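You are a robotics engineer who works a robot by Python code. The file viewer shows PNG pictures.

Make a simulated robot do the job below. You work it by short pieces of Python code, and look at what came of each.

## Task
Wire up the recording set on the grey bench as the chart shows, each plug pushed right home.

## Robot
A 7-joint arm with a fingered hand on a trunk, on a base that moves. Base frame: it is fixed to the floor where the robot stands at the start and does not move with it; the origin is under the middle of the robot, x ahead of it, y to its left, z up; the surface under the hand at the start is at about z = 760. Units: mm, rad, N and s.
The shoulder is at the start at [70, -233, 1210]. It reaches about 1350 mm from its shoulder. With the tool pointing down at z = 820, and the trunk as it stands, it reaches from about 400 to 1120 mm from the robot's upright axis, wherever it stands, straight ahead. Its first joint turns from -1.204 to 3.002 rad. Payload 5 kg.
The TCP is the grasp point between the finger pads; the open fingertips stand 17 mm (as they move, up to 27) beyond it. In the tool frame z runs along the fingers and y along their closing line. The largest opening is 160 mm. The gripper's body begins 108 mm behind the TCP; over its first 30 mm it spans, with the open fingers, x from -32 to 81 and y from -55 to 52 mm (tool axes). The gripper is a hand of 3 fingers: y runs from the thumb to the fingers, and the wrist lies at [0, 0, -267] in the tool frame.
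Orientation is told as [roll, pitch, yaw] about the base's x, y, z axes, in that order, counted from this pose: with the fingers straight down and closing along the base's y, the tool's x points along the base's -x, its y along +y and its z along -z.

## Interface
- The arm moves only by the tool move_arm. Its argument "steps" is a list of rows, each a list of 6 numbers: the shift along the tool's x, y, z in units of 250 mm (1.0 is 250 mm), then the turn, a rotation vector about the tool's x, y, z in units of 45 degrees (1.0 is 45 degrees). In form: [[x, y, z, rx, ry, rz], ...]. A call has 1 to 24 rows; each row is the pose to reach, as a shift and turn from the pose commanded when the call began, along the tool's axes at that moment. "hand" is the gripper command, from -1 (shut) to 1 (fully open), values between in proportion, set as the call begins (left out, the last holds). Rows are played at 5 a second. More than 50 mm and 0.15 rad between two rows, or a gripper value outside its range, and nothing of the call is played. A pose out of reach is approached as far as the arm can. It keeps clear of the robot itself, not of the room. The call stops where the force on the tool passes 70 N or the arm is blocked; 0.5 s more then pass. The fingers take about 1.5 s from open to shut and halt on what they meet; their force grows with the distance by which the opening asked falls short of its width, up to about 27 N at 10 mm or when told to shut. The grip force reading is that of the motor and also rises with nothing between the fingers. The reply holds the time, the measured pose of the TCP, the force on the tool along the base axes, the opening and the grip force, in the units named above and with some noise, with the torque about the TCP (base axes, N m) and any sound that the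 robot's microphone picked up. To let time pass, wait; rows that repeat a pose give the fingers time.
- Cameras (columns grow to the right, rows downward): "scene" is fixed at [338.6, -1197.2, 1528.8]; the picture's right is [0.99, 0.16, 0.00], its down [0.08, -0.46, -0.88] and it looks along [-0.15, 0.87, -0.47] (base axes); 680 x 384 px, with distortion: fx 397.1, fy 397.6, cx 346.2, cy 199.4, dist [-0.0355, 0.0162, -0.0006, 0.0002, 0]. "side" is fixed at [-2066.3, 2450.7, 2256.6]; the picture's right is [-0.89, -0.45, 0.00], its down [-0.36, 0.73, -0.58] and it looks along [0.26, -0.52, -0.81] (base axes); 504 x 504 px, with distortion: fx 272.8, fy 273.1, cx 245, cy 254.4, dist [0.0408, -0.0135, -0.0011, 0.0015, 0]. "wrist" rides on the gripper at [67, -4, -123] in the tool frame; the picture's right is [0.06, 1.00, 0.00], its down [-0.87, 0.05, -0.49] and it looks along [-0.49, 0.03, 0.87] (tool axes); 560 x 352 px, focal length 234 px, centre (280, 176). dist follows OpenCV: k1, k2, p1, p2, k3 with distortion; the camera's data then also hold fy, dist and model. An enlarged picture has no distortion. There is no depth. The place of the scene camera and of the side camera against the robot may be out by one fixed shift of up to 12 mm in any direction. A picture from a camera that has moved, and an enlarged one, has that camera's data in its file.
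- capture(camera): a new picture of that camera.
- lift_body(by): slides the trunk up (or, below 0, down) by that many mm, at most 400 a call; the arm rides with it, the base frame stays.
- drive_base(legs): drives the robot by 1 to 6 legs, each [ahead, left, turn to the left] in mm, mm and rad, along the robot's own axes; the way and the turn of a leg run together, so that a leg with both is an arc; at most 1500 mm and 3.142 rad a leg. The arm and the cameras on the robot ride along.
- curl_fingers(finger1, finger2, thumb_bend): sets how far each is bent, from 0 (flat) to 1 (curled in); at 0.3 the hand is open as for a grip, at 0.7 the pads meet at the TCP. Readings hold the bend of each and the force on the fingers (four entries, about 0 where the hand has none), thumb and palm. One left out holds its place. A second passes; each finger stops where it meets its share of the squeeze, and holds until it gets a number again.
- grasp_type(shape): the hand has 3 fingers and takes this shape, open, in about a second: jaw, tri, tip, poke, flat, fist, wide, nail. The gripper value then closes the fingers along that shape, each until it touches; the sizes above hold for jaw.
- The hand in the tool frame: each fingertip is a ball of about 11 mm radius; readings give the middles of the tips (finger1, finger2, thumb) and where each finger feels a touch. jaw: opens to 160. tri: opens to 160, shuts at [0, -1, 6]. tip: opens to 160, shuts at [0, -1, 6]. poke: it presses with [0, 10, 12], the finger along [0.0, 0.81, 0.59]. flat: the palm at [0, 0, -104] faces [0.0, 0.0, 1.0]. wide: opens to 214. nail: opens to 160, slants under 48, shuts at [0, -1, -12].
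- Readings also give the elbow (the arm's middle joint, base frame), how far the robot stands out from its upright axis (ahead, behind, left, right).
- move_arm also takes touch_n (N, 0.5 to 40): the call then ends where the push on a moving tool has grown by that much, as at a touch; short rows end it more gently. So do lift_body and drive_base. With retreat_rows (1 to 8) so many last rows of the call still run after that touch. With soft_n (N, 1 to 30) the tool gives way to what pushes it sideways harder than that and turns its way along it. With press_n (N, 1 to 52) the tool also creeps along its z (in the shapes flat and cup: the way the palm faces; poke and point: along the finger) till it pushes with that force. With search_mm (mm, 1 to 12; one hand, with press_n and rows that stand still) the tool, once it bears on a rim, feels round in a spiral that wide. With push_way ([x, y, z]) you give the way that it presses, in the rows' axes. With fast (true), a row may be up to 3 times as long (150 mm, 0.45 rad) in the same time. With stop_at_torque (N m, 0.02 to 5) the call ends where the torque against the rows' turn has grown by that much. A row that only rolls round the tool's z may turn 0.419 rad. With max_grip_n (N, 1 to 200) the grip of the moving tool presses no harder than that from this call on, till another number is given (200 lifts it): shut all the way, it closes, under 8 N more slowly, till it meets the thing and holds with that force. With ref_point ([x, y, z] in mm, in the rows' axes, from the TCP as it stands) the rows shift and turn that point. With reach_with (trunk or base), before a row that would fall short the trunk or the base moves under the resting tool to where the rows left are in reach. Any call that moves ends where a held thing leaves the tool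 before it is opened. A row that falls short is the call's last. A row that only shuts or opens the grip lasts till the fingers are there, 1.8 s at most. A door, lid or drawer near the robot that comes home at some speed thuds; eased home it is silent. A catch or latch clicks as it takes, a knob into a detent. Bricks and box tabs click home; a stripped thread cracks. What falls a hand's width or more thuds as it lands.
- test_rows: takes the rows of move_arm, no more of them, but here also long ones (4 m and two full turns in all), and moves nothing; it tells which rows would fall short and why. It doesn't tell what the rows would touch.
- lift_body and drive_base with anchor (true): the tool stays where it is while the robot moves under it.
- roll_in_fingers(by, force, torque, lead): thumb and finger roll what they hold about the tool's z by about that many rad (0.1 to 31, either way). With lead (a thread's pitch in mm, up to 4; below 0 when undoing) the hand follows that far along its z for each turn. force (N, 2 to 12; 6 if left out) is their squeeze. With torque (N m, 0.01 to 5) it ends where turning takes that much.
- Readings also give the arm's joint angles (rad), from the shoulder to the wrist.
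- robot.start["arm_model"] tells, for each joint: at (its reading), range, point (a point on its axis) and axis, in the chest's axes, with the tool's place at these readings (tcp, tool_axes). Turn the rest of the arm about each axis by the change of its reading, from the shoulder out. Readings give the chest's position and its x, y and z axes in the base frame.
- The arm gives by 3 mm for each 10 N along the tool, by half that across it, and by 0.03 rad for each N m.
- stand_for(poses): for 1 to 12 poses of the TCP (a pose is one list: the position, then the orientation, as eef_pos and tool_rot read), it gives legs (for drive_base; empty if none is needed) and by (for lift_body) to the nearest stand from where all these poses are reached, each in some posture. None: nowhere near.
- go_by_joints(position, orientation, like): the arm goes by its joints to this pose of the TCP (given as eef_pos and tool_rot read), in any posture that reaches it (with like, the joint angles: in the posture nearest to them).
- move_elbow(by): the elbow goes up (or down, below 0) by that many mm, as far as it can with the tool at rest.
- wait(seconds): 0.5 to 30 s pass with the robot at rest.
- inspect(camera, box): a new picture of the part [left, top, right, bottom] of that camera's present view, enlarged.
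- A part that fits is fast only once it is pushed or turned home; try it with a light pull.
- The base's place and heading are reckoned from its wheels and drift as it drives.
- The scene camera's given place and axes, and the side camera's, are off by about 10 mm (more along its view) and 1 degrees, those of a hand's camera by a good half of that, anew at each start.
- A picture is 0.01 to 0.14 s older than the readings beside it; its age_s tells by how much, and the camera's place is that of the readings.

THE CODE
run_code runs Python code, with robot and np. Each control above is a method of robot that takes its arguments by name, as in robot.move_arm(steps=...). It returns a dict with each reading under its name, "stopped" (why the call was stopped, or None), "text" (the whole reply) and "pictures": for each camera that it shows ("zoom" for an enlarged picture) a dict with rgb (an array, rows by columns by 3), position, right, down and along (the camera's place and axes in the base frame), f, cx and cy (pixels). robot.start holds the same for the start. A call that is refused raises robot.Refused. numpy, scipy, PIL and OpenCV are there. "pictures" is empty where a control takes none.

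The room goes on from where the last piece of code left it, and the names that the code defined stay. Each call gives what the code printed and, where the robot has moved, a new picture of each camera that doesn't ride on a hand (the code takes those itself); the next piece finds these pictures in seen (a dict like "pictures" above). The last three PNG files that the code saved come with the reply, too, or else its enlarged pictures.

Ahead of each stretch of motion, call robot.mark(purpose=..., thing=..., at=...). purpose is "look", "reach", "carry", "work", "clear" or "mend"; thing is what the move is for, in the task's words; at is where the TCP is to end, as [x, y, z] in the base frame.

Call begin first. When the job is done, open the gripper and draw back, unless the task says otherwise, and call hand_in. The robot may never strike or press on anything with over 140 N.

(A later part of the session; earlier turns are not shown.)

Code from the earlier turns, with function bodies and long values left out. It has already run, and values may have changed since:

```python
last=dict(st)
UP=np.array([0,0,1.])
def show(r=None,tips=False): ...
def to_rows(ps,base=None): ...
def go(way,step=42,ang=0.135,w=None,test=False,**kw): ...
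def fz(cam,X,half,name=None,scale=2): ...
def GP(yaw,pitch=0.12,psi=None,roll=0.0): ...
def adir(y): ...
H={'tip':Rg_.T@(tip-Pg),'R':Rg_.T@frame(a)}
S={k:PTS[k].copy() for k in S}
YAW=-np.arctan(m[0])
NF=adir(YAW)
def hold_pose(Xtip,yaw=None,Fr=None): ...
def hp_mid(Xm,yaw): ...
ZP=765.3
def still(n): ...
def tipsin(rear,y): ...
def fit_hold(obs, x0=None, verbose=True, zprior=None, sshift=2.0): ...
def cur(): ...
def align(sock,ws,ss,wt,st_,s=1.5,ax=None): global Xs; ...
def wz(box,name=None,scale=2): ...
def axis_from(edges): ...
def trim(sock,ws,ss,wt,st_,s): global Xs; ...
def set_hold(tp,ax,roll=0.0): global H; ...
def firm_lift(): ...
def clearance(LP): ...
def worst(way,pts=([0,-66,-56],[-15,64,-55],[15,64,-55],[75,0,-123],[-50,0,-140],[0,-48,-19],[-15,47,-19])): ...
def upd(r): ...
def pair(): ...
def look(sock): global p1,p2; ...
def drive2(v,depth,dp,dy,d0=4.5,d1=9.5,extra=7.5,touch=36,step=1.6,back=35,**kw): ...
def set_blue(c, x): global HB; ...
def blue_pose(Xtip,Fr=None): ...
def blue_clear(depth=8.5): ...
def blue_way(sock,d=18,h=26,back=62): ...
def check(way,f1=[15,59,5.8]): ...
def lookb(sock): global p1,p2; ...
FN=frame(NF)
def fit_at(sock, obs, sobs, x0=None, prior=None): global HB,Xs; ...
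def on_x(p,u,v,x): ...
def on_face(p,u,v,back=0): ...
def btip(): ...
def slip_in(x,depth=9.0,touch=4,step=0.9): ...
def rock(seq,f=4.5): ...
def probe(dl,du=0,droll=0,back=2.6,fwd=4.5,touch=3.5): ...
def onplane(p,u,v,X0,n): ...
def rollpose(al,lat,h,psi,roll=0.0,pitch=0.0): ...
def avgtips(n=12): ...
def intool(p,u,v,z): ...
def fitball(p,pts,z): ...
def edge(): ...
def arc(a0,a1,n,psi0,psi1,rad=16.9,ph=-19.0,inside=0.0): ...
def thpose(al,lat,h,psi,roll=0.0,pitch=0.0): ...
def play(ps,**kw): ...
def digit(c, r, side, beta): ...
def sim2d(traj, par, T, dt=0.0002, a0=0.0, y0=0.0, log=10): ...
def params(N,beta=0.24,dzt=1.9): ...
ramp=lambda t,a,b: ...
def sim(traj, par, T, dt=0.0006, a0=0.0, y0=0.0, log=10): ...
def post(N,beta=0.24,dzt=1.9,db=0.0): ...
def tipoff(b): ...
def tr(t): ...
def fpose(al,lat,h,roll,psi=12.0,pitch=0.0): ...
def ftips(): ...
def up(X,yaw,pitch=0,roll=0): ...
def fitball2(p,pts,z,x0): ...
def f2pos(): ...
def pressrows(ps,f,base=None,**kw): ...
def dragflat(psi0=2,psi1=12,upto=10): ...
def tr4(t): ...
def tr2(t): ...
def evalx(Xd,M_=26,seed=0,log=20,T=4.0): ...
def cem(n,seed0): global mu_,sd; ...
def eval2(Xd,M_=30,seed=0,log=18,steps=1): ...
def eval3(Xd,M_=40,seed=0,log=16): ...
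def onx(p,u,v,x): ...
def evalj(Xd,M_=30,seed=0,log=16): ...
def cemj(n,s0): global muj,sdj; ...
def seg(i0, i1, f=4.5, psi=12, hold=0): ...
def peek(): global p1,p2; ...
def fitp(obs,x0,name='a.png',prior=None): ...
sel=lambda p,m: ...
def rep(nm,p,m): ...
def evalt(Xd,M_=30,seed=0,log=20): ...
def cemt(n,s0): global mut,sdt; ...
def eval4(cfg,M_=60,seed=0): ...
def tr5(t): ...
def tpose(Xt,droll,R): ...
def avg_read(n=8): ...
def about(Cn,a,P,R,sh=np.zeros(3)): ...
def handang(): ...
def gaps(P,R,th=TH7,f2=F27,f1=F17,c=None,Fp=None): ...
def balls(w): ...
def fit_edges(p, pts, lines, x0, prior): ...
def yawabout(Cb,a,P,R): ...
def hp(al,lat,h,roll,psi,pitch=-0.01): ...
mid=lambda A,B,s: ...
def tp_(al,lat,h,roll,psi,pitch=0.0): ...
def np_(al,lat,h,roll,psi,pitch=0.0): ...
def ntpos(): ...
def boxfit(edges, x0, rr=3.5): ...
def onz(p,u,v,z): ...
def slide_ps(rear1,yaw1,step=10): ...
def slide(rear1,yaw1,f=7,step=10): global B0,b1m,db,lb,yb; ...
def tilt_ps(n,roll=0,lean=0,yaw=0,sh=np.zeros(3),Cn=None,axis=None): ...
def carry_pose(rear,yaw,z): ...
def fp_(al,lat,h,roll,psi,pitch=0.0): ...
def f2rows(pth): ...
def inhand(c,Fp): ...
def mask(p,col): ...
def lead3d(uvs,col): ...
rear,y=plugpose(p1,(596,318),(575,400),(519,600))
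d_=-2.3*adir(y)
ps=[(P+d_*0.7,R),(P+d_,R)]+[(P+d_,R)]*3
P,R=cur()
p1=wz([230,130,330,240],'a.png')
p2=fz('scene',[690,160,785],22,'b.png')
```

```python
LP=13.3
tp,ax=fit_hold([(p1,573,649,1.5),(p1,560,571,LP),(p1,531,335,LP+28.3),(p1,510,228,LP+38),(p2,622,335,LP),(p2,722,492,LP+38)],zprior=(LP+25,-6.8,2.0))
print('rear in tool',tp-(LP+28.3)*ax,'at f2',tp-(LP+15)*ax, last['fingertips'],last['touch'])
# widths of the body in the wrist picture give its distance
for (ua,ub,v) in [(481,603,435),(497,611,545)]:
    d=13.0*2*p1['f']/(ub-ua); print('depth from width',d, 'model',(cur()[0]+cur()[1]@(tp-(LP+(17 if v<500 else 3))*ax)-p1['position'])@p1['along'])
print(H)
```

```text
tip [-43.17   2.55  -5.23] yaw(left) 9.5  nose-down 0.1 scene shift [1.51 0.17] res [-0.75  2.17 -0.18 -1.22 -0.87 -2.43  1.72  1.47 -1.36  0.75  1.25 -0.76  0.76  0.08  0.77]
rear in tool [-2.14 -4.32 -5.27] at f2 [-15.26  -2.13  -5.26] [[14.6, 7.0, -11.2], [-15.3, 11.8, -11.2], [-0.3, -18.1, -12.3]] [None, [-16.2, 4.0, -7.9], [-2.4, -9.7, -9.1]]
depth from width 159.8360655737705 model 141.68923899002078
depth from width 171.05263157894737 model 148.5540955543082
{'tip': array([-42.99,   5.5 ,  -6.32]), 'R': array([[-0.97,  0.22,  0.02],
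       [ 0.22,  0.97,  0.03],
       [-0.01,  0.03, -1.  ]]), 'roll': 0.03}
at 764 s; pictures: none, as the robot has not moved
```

```python
P,R=cur()
Rg=GP(np.radians(90),0,psi=0,roll=-0.012)
T=np.array([P[0]-20,P[1]+3,761.5])
robot.mark(purpose='mend',thing='red plug, firmer grip',at=[float(v) for v in T])
r=go([(T+[7,0,9],Rg),(T,Rg)],step=8)
pw_=[float(v) for v in cur()[1].T@-UP]
r=upd(robot.move_arm(steps=still(4),press_n=4,push_way=pw_)); show()
r=upd(robot.move_arm(steps=still(3),press_n=4,push_way=pw_,hand=8/80-1)); show()
P,R=cur(); rear=P+R@(tp-(LP+28.3)*ax); rear[2]=ZP; a_=R@ax; y=np.arctan2(a_[1],a_[0]); tipsin(rear,y)
p1=wz([200,110,370,240],'a.png')
p2=fz('scene',[670,160,775],22,'b.png')
```

```text
t 764.8 pos [660.7, 136.6, 761.4] rot [-0.007, 0.007, 1.568] F [-0.1, 0.8, 0.1] T [0.0, 0.0, -0.02] w 3.0 grip 4.3 stop None
   q [1.82, 1.084, -2.197, 1.382, -1.185, 0.175, -1.272] tips [[14.6, 7.0, -11.2], [-15.3, 11.8, -11.2], [-0.3, -18.1, -12.3]] ff [0.0, 2.6, 0.0, 0.0, 4.6, 0.0]
t 765.8 pos [661.9, 138.0, 760.3] rot [-0.007, 0.005, 1.568] F [-0.6, -0.4, 4.6] T [0.03, 0.02, 0.03] w 3.0 grip 5.0 stop None
   q [1.815, 1.082, -2.196, 1.379, -1.182, 0.176, -1.274] tips [[14.6, 7.0, -11.2], [-15.3, 11.8, -11.2], [-0.3, -18.1, -12.3]] ff [0.2, 5.0, 0.1, 0.0, 6.9, 0.1]
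t 767.1 pos [662.5, 137.7, 759.4] rot [-0.007, 0.005, 1.568] F [1.1, -0.2, 2.3] T [0.01, -0.01, -0.02] w 8.7 grip 0.2 stop None
   q [1.815, 1.082, -2.196, 1.379, -1.182, 0.175, -1.274] tips [[15.4, 15.7, -11.3], [-14.8, 14.7, -11.6], [-0.3, -16.1, -12.8]] ff [0.0, 1.1, 0.0, 0.0, 2.6, 0.1]
tips (along,left,height) [array([-13.95,  22.68,  12.3 ]), array([15.67, 16.71, 12.44]), array([ -3.71, -11.26,  13.95])] touch [None, array([16.28, 11.49,  6.47]), array([-0.21, -2.35,  9.67])]
at 767 s; pictures: scene, side, a.png, b.png
```

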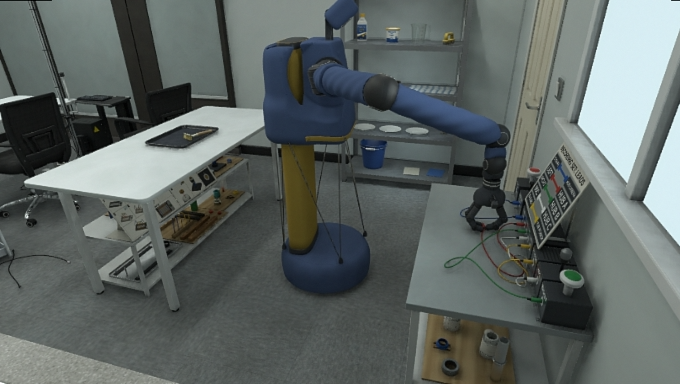

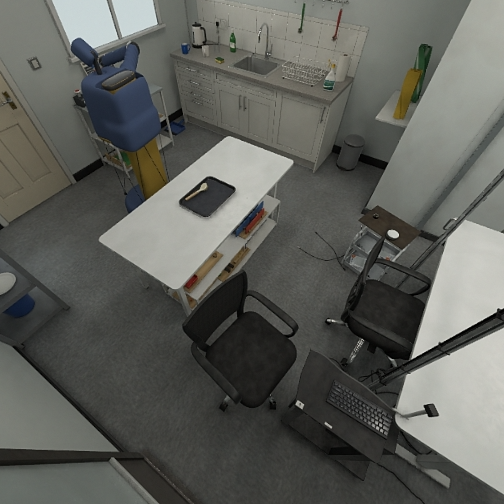

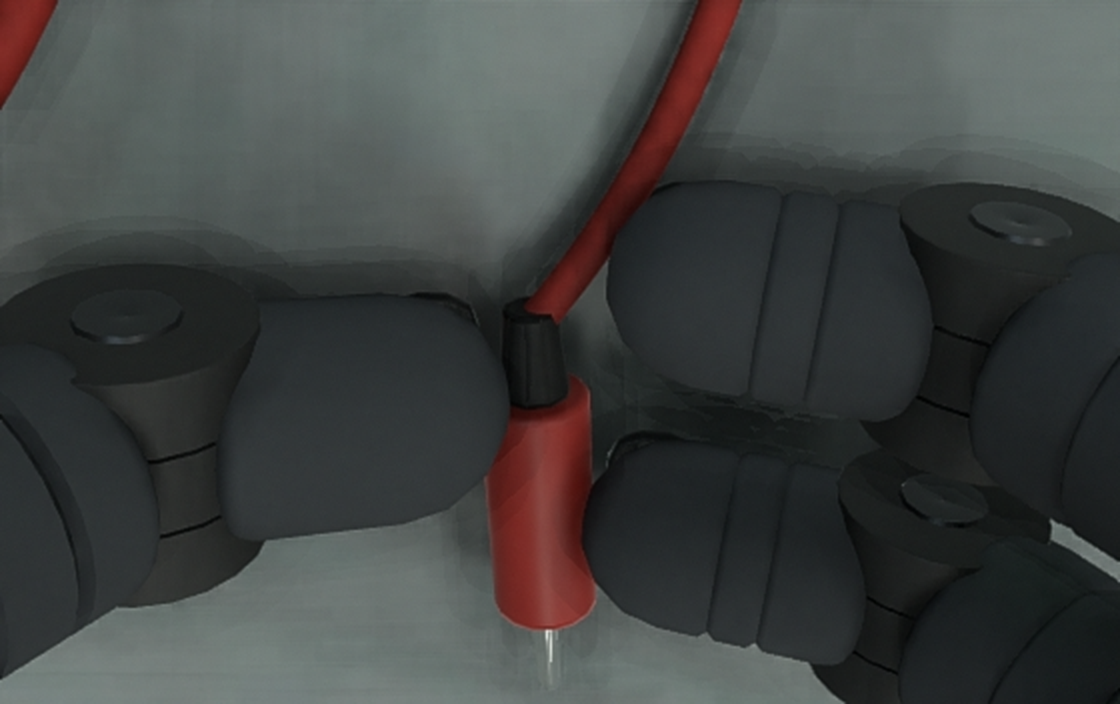

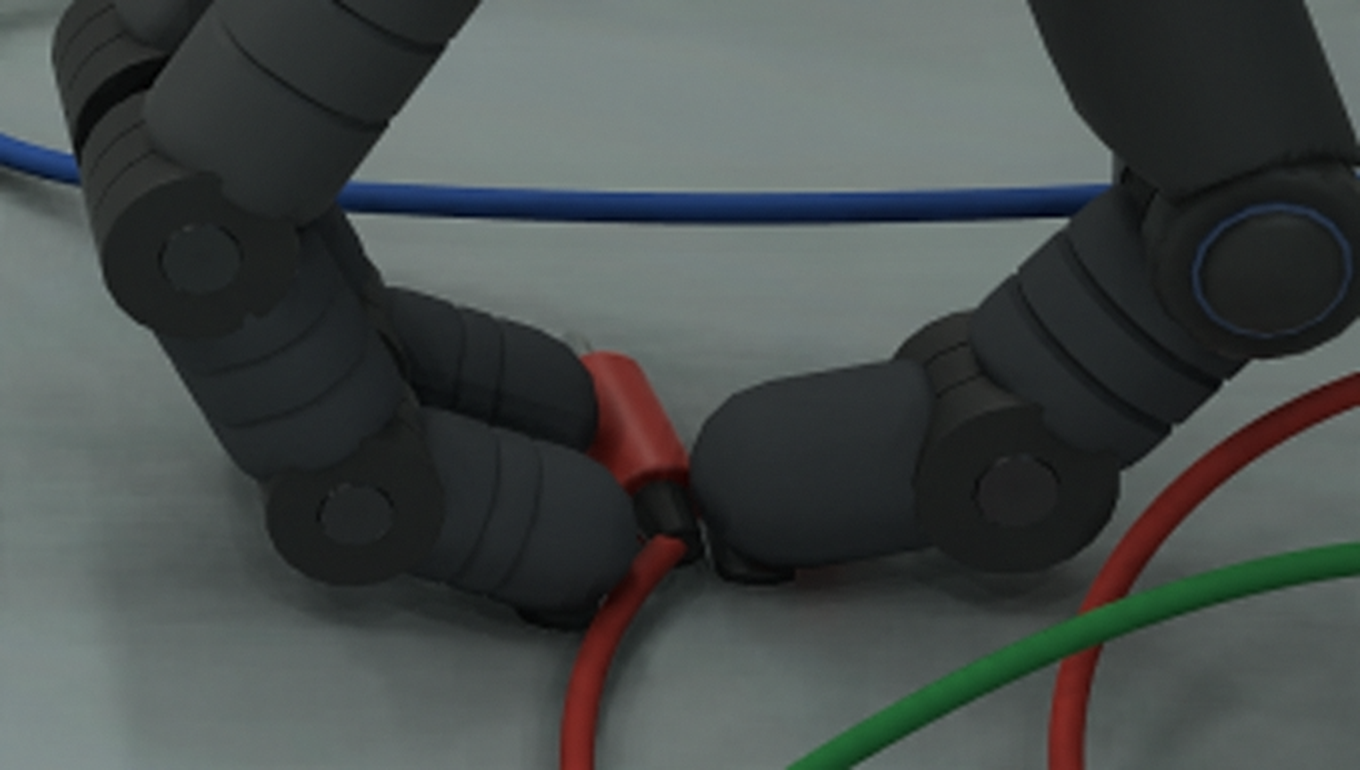

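```python
P,R=cur(); d_=0.8*adir(y)
r=upd(robot.move_arm(steps=to_rows([(P+d_,R)]*7),press_n=5,push_way=pw_,hand=-1,max_grip_n=24)); show(); tipsin(rear,y)
p1=wz([200,110,370,240],'a.png')
```

```text
t 769.2 pos [660.0, 140.3, 758.4] rot [-0.007, 0.005, 1.568] F [-0.1, -0.9, 5.9] T [0.05, 0.08, 0.02] w 2.1 grip 23.8 stop None
   q [1.813, 1.082, -2.196, 1.381, -1.182, 0.175, -1.272] tips [[14.4, 6.8, -11.1], [-14.8, 14.7, -11.6], [-0.2, -13.1, -14.2]] ff [2.6, 13.3, 0.1, 0.0, 17.6, 0.0]
tips (along,left,height) [array([-12.31,  15.99,  10.92]), array([17.8 , 18.94, 11.24]), array([-1.2 , -6.04, 14.09])] touch [array([-12.51,  13.84,   2.64]), array([17.76, 13.35,  8.97]), array([ 2.46,  1.33, 10.13])]
at 769 s; pictures: scene, side, a.png
```

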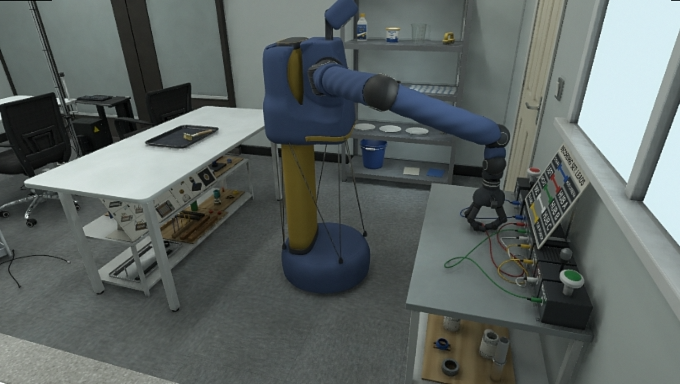

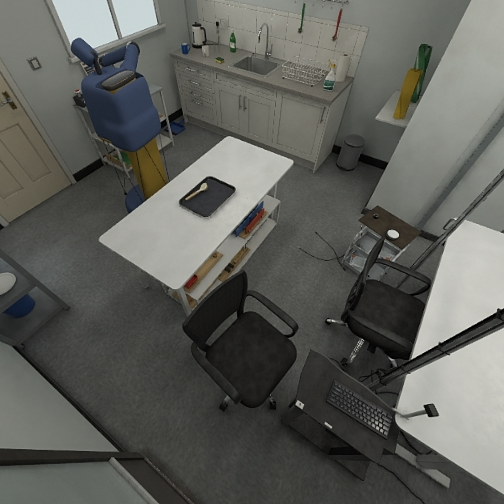

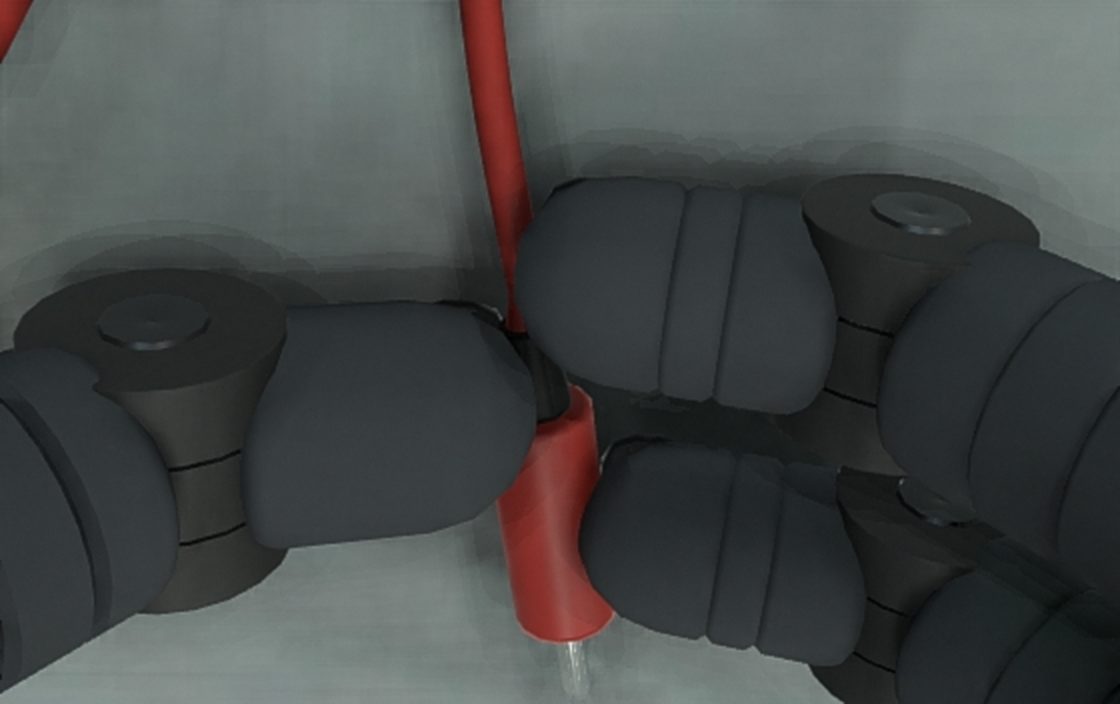

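```python
robot.mark(purpose='carry',thing='red plug to LEFT',at=[785,445,795])
P,R=cur(); r=go([(P+[0,0,14],R)],step=3.5); print(last.get('touch'))
p1=wz([200,120,370,250],'a.png')
p2=fz('scene',[665,160,780],22,'b.png')
```

```text
t 770.3 pos [661.7, 138.0, 770.8] rot [-0.007, 0.007, 1.568] F [0.5, 0.5, 1.5] T [0.0, -0.03, 0.04] w 1.2 grip 24.3 stop None
   q [1.829, 1.086, -2.189, 1.386, -1.201, 0.173, -1.274] tips [[14.4, 6.8, -11.1], [-15.5, 14.3, -11.1], [-0.2, -13.1, -14.2]] ff [0.4, 9.5, 0.0, 0.1, 17.5, 0.0]
[None, [-15.8, 8.2, -9.2], [-2.1, -5.7, -8.0]]
at 770 s; pictures: scene, side, a.png, b.png
```

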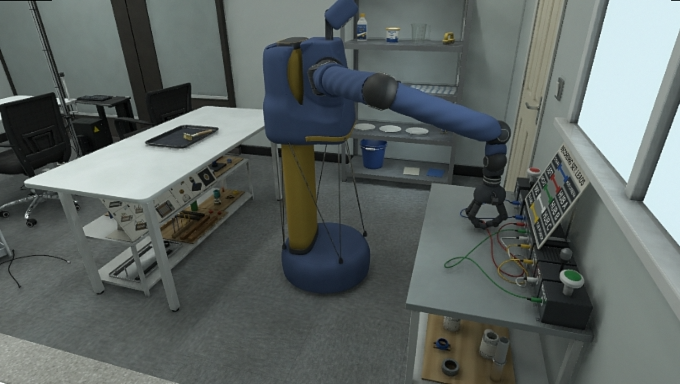

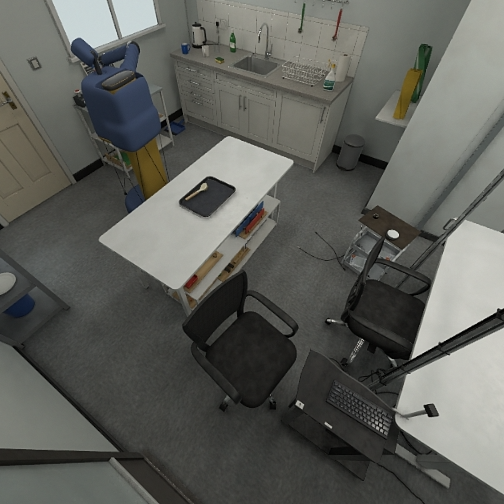

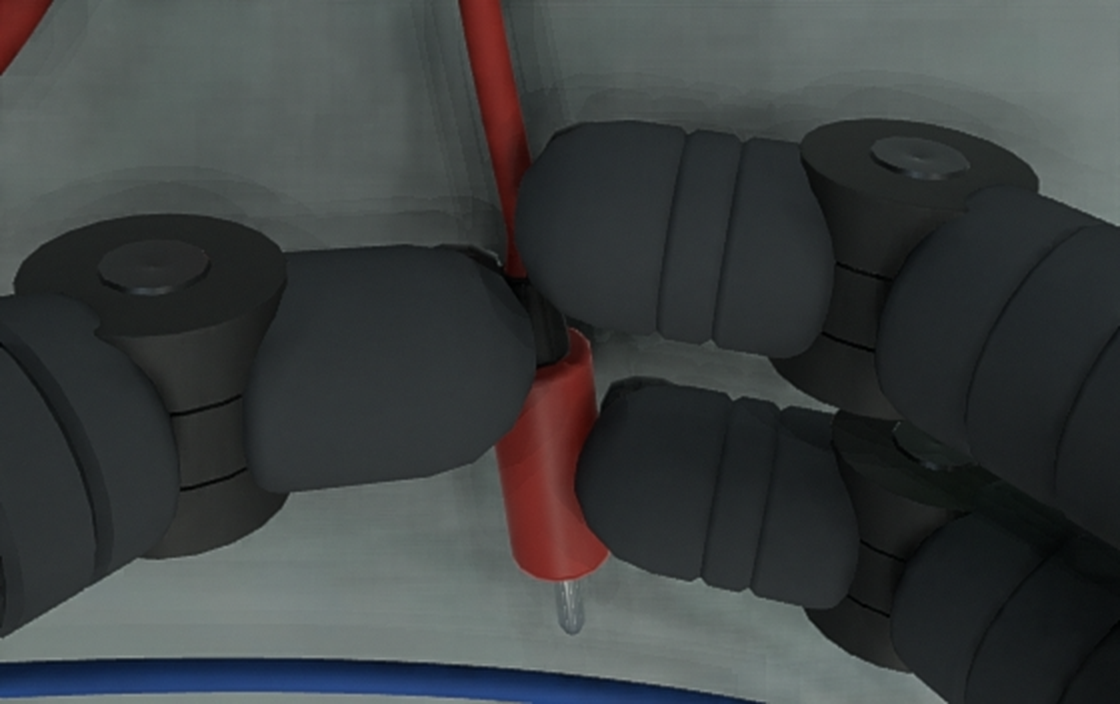

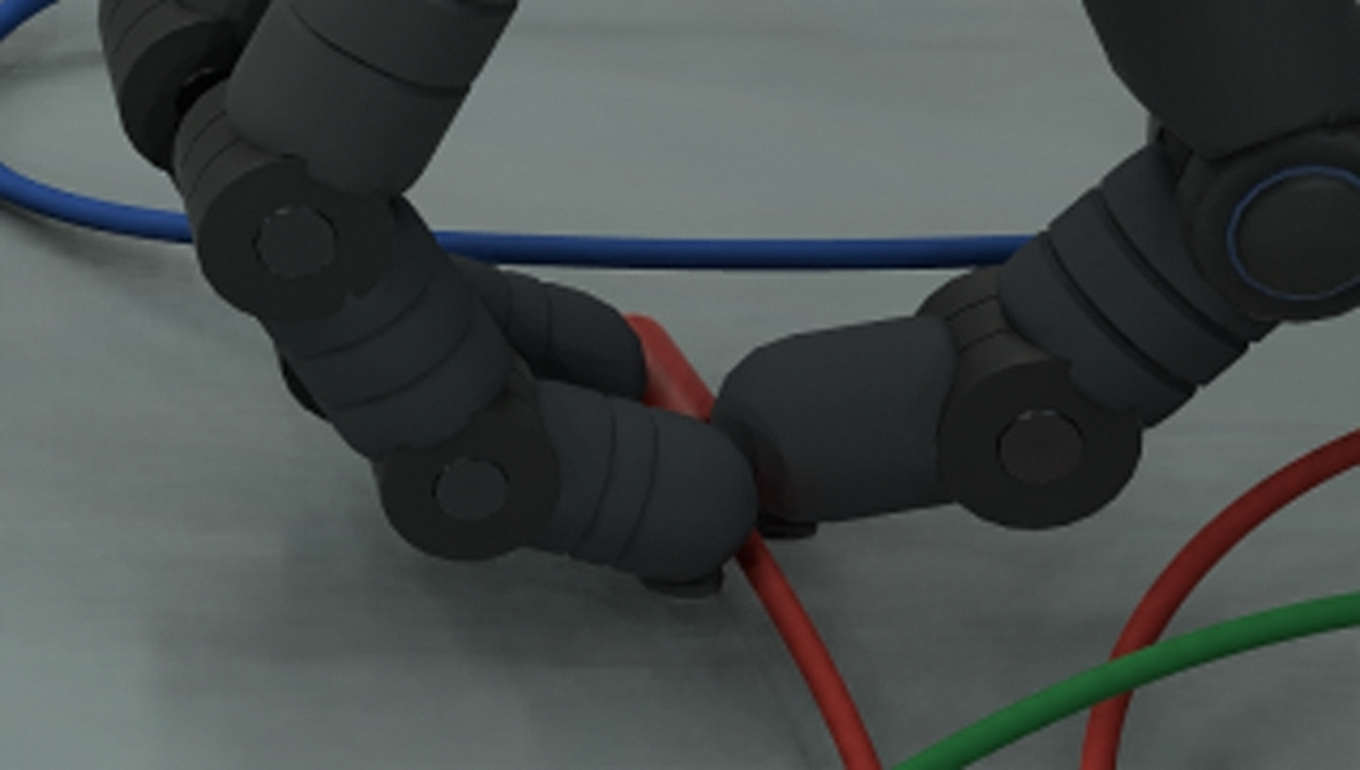

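```python
tp,ax=fit_hold([(p1,571,624,1.5),(p1,560,553,LP),(p1,541,360,LP+28.3),(p1,520,284,LP+38)],zprior=(LP+25,-6.0,0.7))
print('rear in hand',tp-(LP+28.3)*ax)
set_hold(tp,ax,0.03); Xs=S['LEFT']+FN@np.array([2.2,0.5,0.5]); clearance(LP)
P,R=cur()
way=[(P+[0,-4,14],R),(P+[2,-2,42],R),hp_mid(np.array([672,205,828.]),np.radians(82)),hp_mid(np.array([690,290,832.]),np.radians(52)),hp_mid(np.array([712,362,828.]),np.radians(25))]
worst(way); go(way,test=True)
r=go(way,step=26,ang=0.12)
p1=wz([200,120,370,250],'a.png')
p2=fz('scene',[720,130,780],95,'b.png')
```

```text
tip [-46.02   6.37  -4.58] yaw(left) 10.2  nose-down 2.2 scene shift [0. 0.] res [-0.02 -0.17  0.57  0.21 -2.16  0.01  1.6  -0.06  0.    0.   -0.05]
rear in hand [-5.11 -0.99 -6.16]
at home [array([-12.14,  36.22,  14.06]), array([-10.44,  51.9 ,  49.13]), array([-40.61, -37.33,  10.77]), array([-46.29,  10.99,   4.59]), array([-15.56,  13.04,   5.82]), array([-35.57, -11.28,   7.44])]
least gap (centre) 70.4 [0, -66, -56] [730.25 146.34 858.55]
11 every row is in reach
fingertips at the last pose, as now bent (base frame): [[680.0, 348.0, 833.0], [707.0, 363.0, 835.0], [699.0, 333.0, 835.0]]
t 773.4 pos [697.8, 347.4, 821.3] rot [0.042, -0.03, 0.257] F [0.4, 0.5, -0.2] T [0.03, 0.01, 0.0] w 0.9 grip 23.8 stop None
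   q [1.803, 0.96, -2.014, 1.588, -1.272, 0.152, 0.365] tips [[14.4, 6.8, -11.1], [-15.5, 14.3, -11.1], [-0.2, -13.1, -14.2]] ff [0.3, 9.1, 0.0, 0.0, 18.4, 0.1]
at 773 s; pictures: scene, side, a.png, b.png
```

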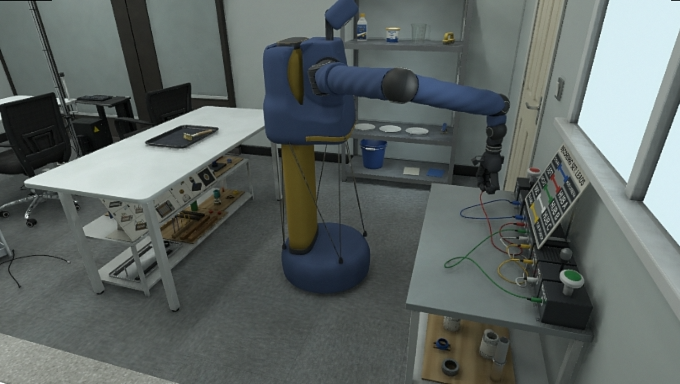

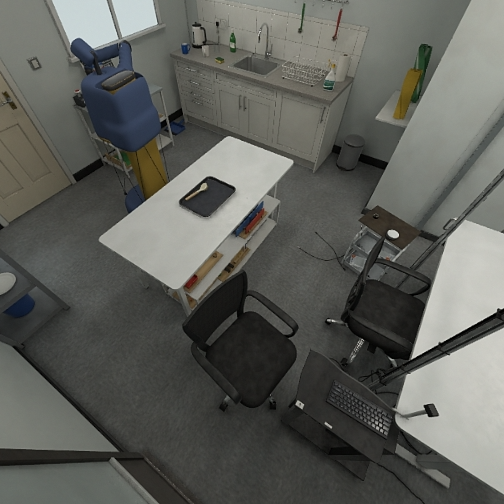

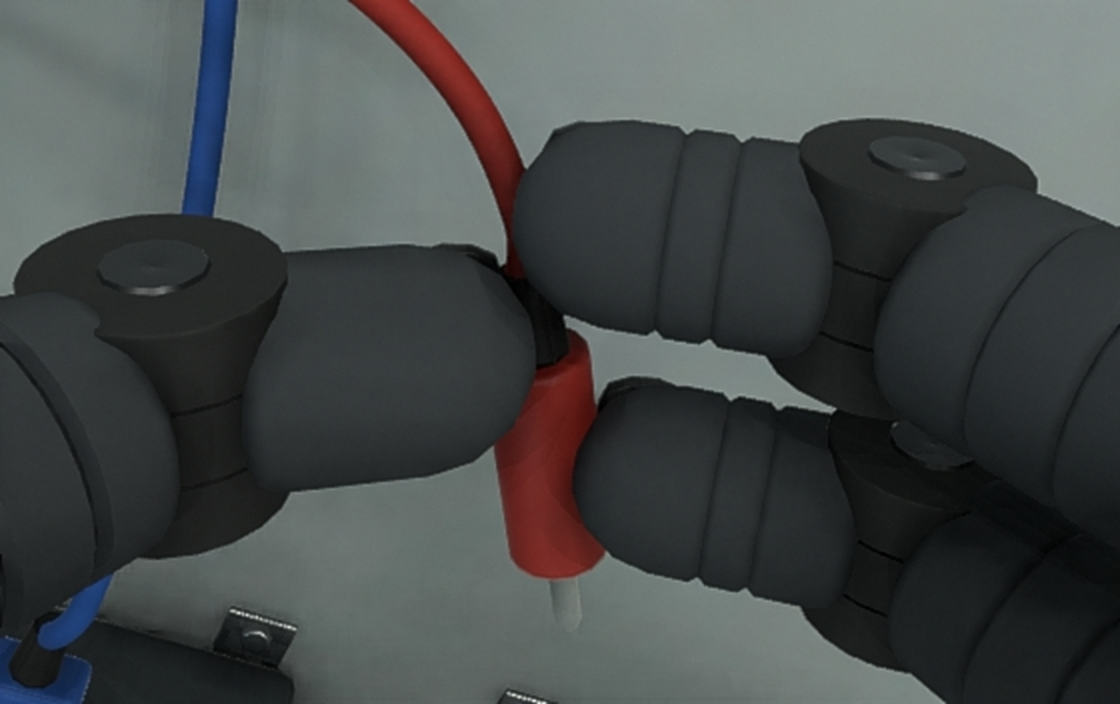

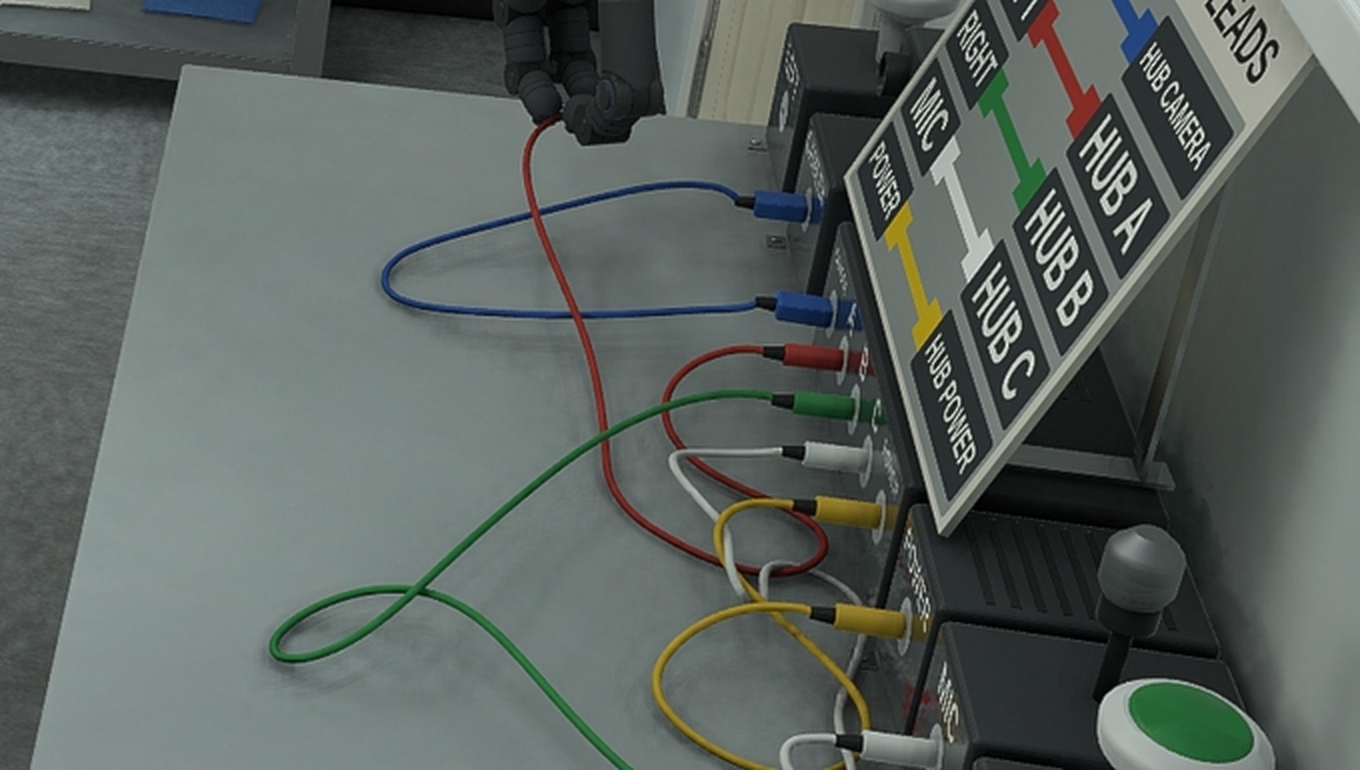

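```python
way=[hp_mid(Xs-88*NF+[0,-18,16],YAW+0.2),hp_mid(Xs-62*NF+[0,0,4],YAW+0.03),hold_pose(Xs-16*NF)]
worst(way)
r=go(way,step=22,ang=0.11)
p1=wz([215,165,345,270],'a.png'); p2=fz('scene',S['LEFT']-20*NF,18,'b.png')
```

```text
least gap (centre) 35.8 [-15, 64, -55] [811.44 503.44 854.06]
t 775.3 pos [774.9, 436.8, 798.1] rot [0.038, -0.033, -0.311] F [0.2, 0.5, 0.3] T [-0.04, -0.08, -0.01] w 0.5 grip 23.3 stop None
   q [1.7, 0.766, -1.936, 1.438, -1.258, 0.115, 0.986] tips [[14.4, 6.8, -11.1], [-15.5, 14.3, -11.1], [-0.2, -13.1, -14.2]] ff [0.4, 9.1, 0.0, 0.1, 18.4, 0.0]
at 775 s; pictures: scene, side, a.png, b.png
```

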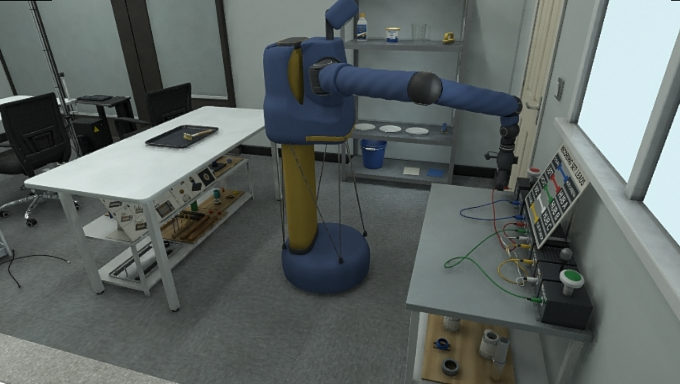

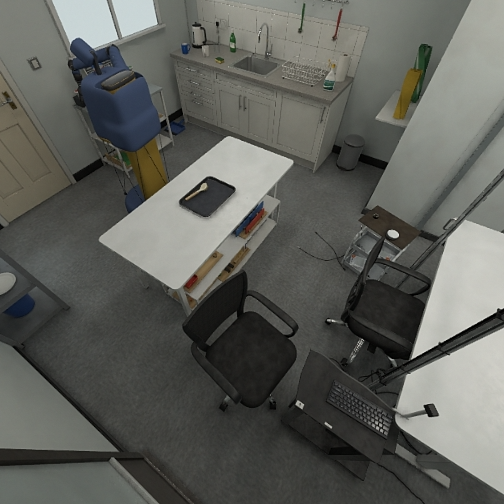

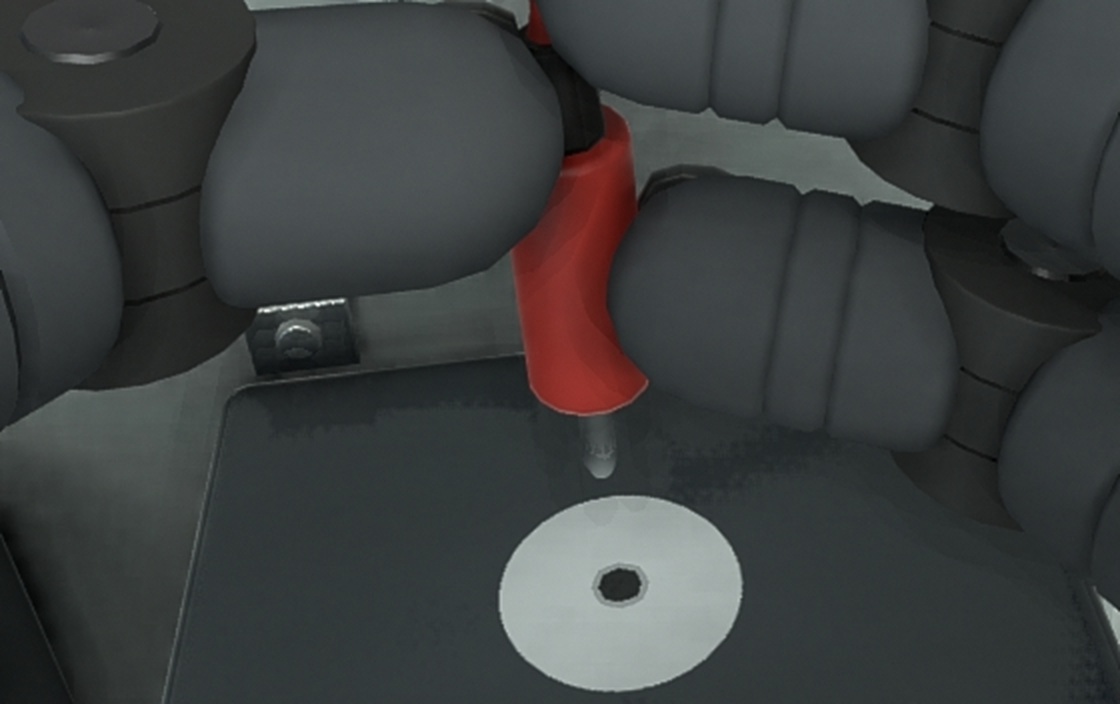

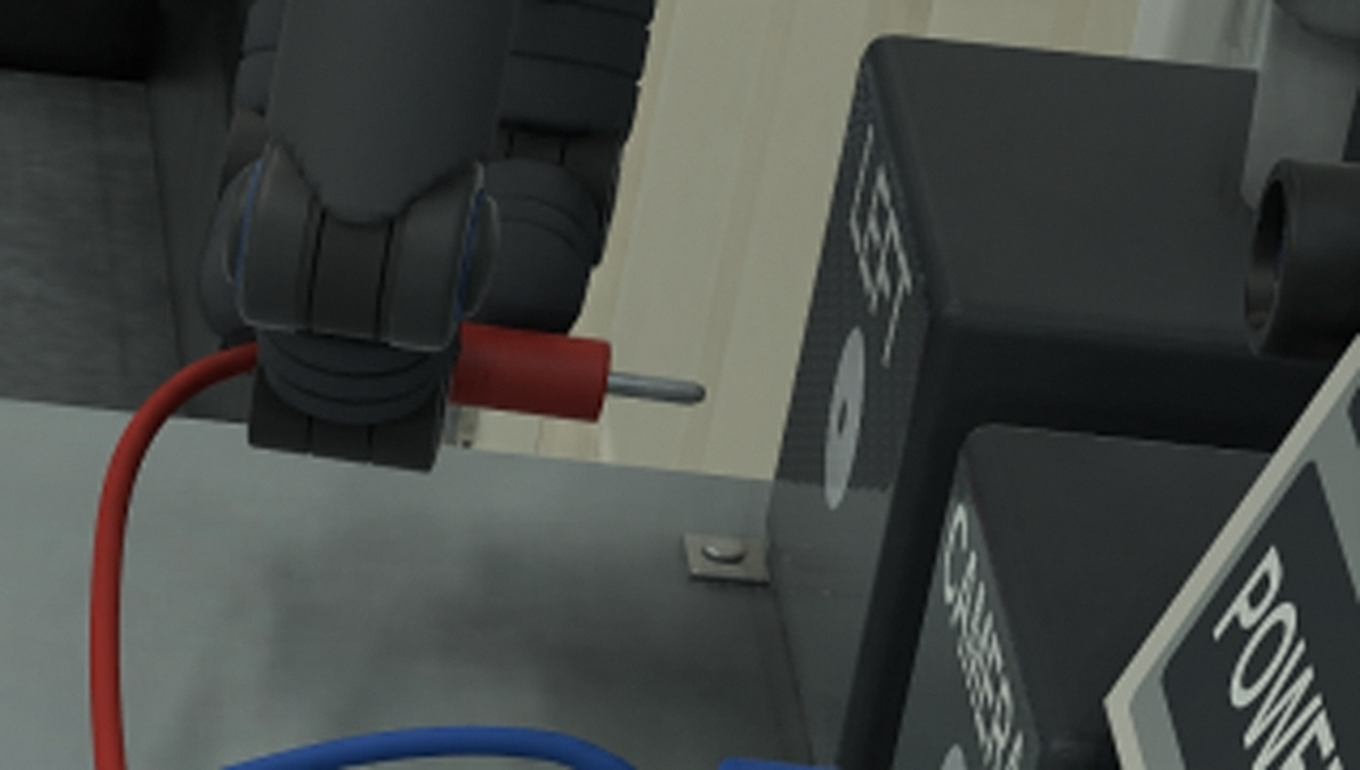

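```python
ax=axis_from([(p1,(513,255),(531,388)),(p1,(629,130),(637,205)),(p2,(464,324),(608,343)),(p2,(453,403),(597,421)),(p2,(609,382),(696,393))])
align('LEFT',(620,585),(843,418),(600,466),(695,393),1.5,ax); clearance(LP)
go([hold_pose(Xs-9*NF),hold_pose(Xs-3*NF)],step=6); look('LEFT')
```

```text
axis left/up deg [-0.89 -0.89]
in hand yaw 9.5 nose-down 3.1
socket [839.87 437.29 802.65] off map [ 0.68 -0.75  0.55] [0.86 0.86]
  rel [-19.9   -0.26   1.6 ] [0.13 0.13]
tip in hand [-46.02   6.37  -4.58] -> [-45.38   5.56  -4.46]
at home [array([-12.07,  36.6 ,  13.79]), array([-11.15,  52.32,  48.88]), array([-39.55, -37.31,  10.08]), array([-45.74,  10.94,   3.78]), array([-15.06,  13.37,   5.52]), array([-34.79, -11.19,   6.81])]
t 776.4 pos [791.0, 434.6, 793.2] rot [0.035, -0.049, -0.297] F [0.2, 0.3, -0.8] T [-0.05, 0.02, -0.02] w 0.0 grip 23.7 stop None
   q [1.693, 0.749, -1.937, 1.4, -1.248, 0.11, 0.953] tips [[14.5, 6.0, -10.8], [-15.5, 14.3, -11.1], [-0.2, -13.1, -14.2]] ff [0.4, 9.4, 0.0, 0.0, 18.8, 0.0]
at 776 s; pictures: scene, side, a.png, b.png
```

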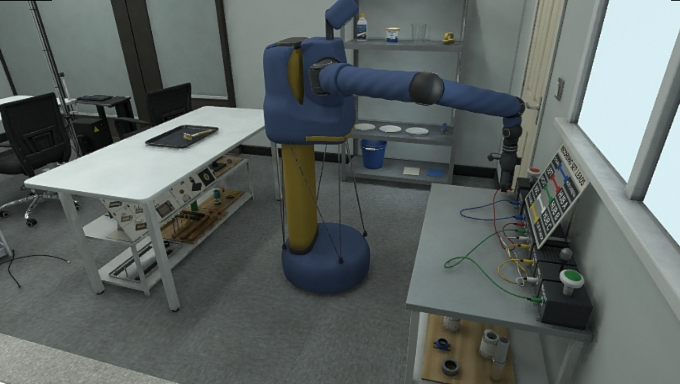

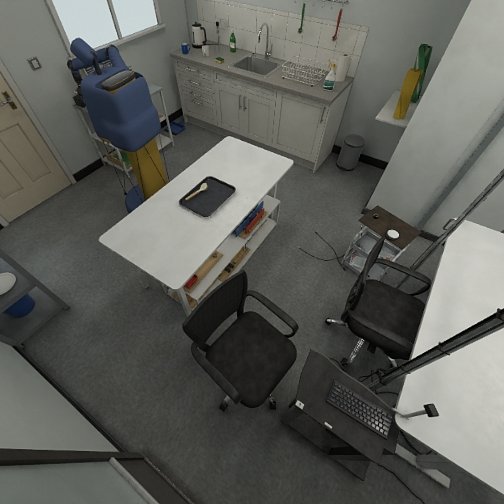

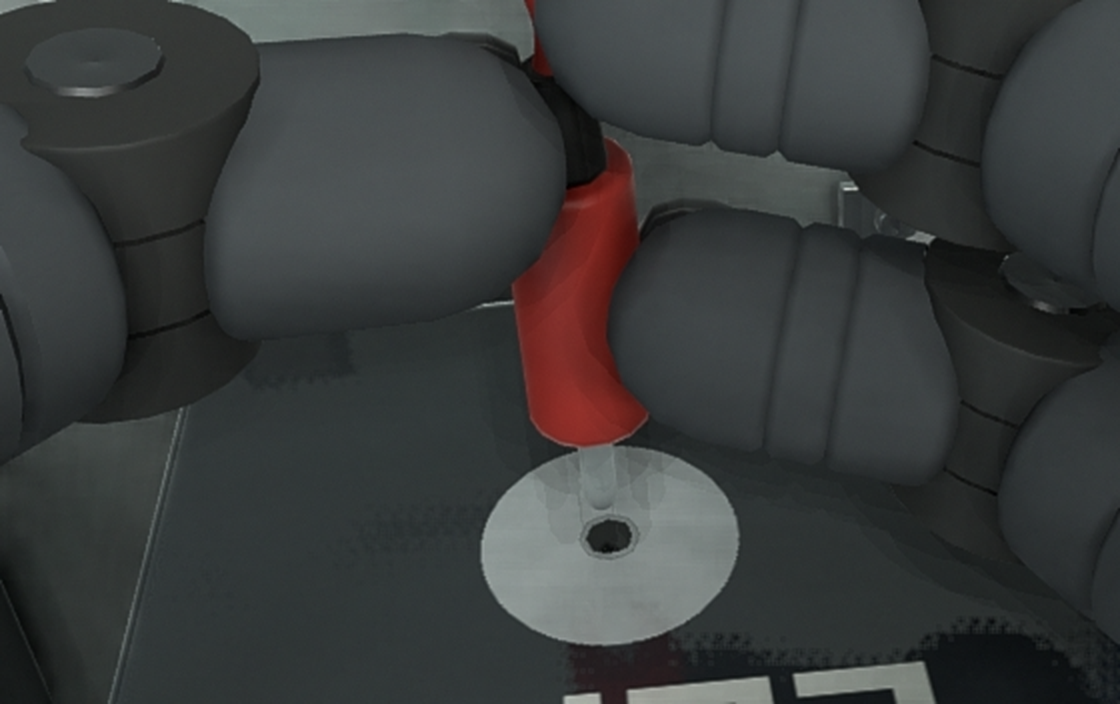

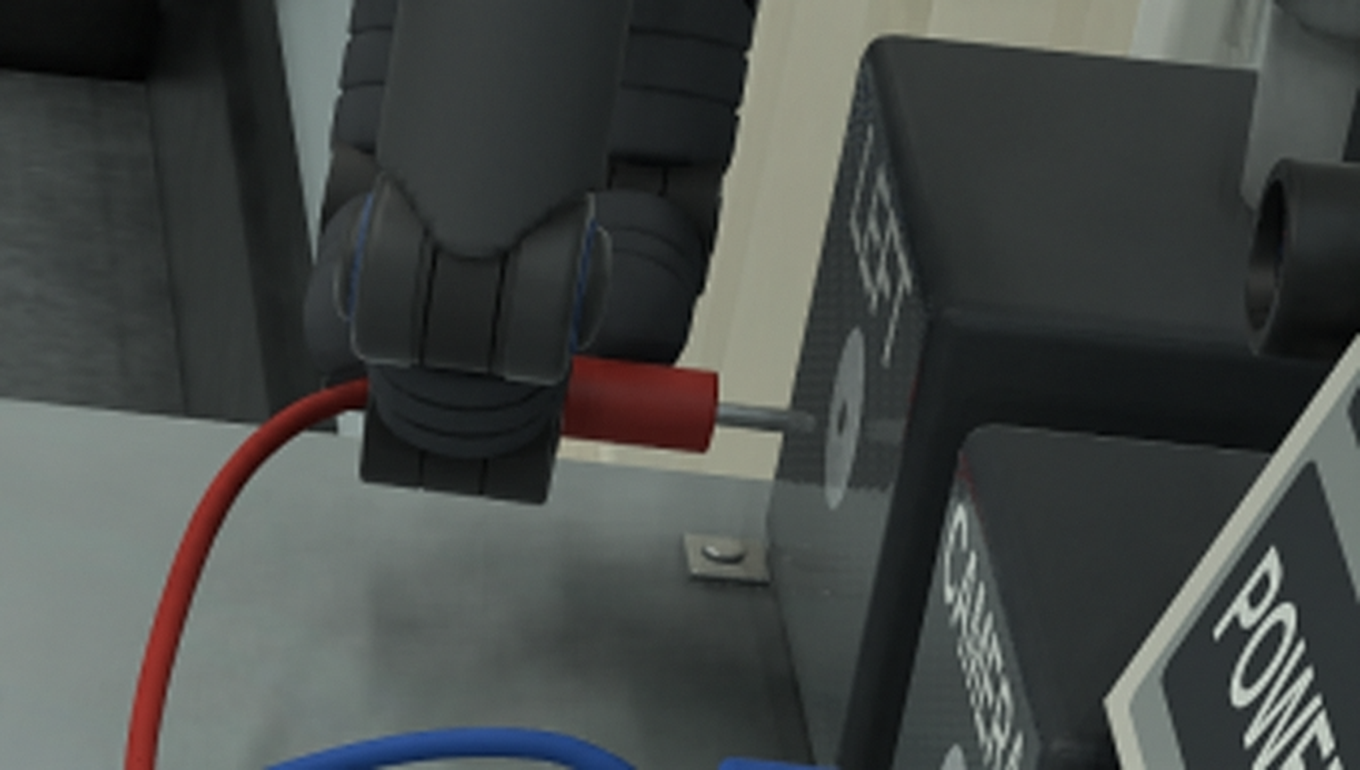

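```python
v=trim('LEFT',(609,537),(843,418),(600,498),(804,422),1.5); print(v)
robot.mark(purpose='work',thing='red plug into LEFT',at=[float(a) for a in cur()[0]+18*NF])
r=drive2(v,LP,0.08,0.08,extra=7.0,touch=30,hand=-1,max_grip_n=200); look('LEFT')
```

```text
socket [840.09 437.67 802.55] off map [ 0.85 -0.35  0.45] [0.99 0.99]
  rel [-4.93 -0.48 -0.92] [0.17 0.17]
[-3.43 -0.48 -0.92]
t 779.9 pos [808.6, 432.5, 794.4] rot [0.044, -0.131, -0.22] F [-19.8, 2.5, 0.6] T [-0.01, -0.08, -0.08] w 0.0 grip 26.8 stop None
   q [1.707, 0.759, -1.962, 1.415, -1.173, 0.065, 0.881] tips [[14.5, 6.0, -10.8], [-15.2, 12.5, -11.0], [1.0, -12.8, -12.9]] ff [1.3, 12.3, 0.0, 0.0, 31.2, 0.1]
tip rel [13.59  2.37  2.93] axis left/up deg [4.43 4.63] F [-19.96  -0.06   0.6 ]
tips [array([-45.34,   7.97,   0.88]), array([-15.49,  11.79,   5.21]), array([-33.86, -12.01,   3.89])] touch [array([-38.62,   2.59,  -1.52]), array([-13.05,   5.62,  -0.62]), array([-27.59,  -5.4 ,  -0.81])] F [-19.96  -0.06   0.6 ]
['heard: snap']
at 780 s; pictures: scene, side, a.png, b.png
```

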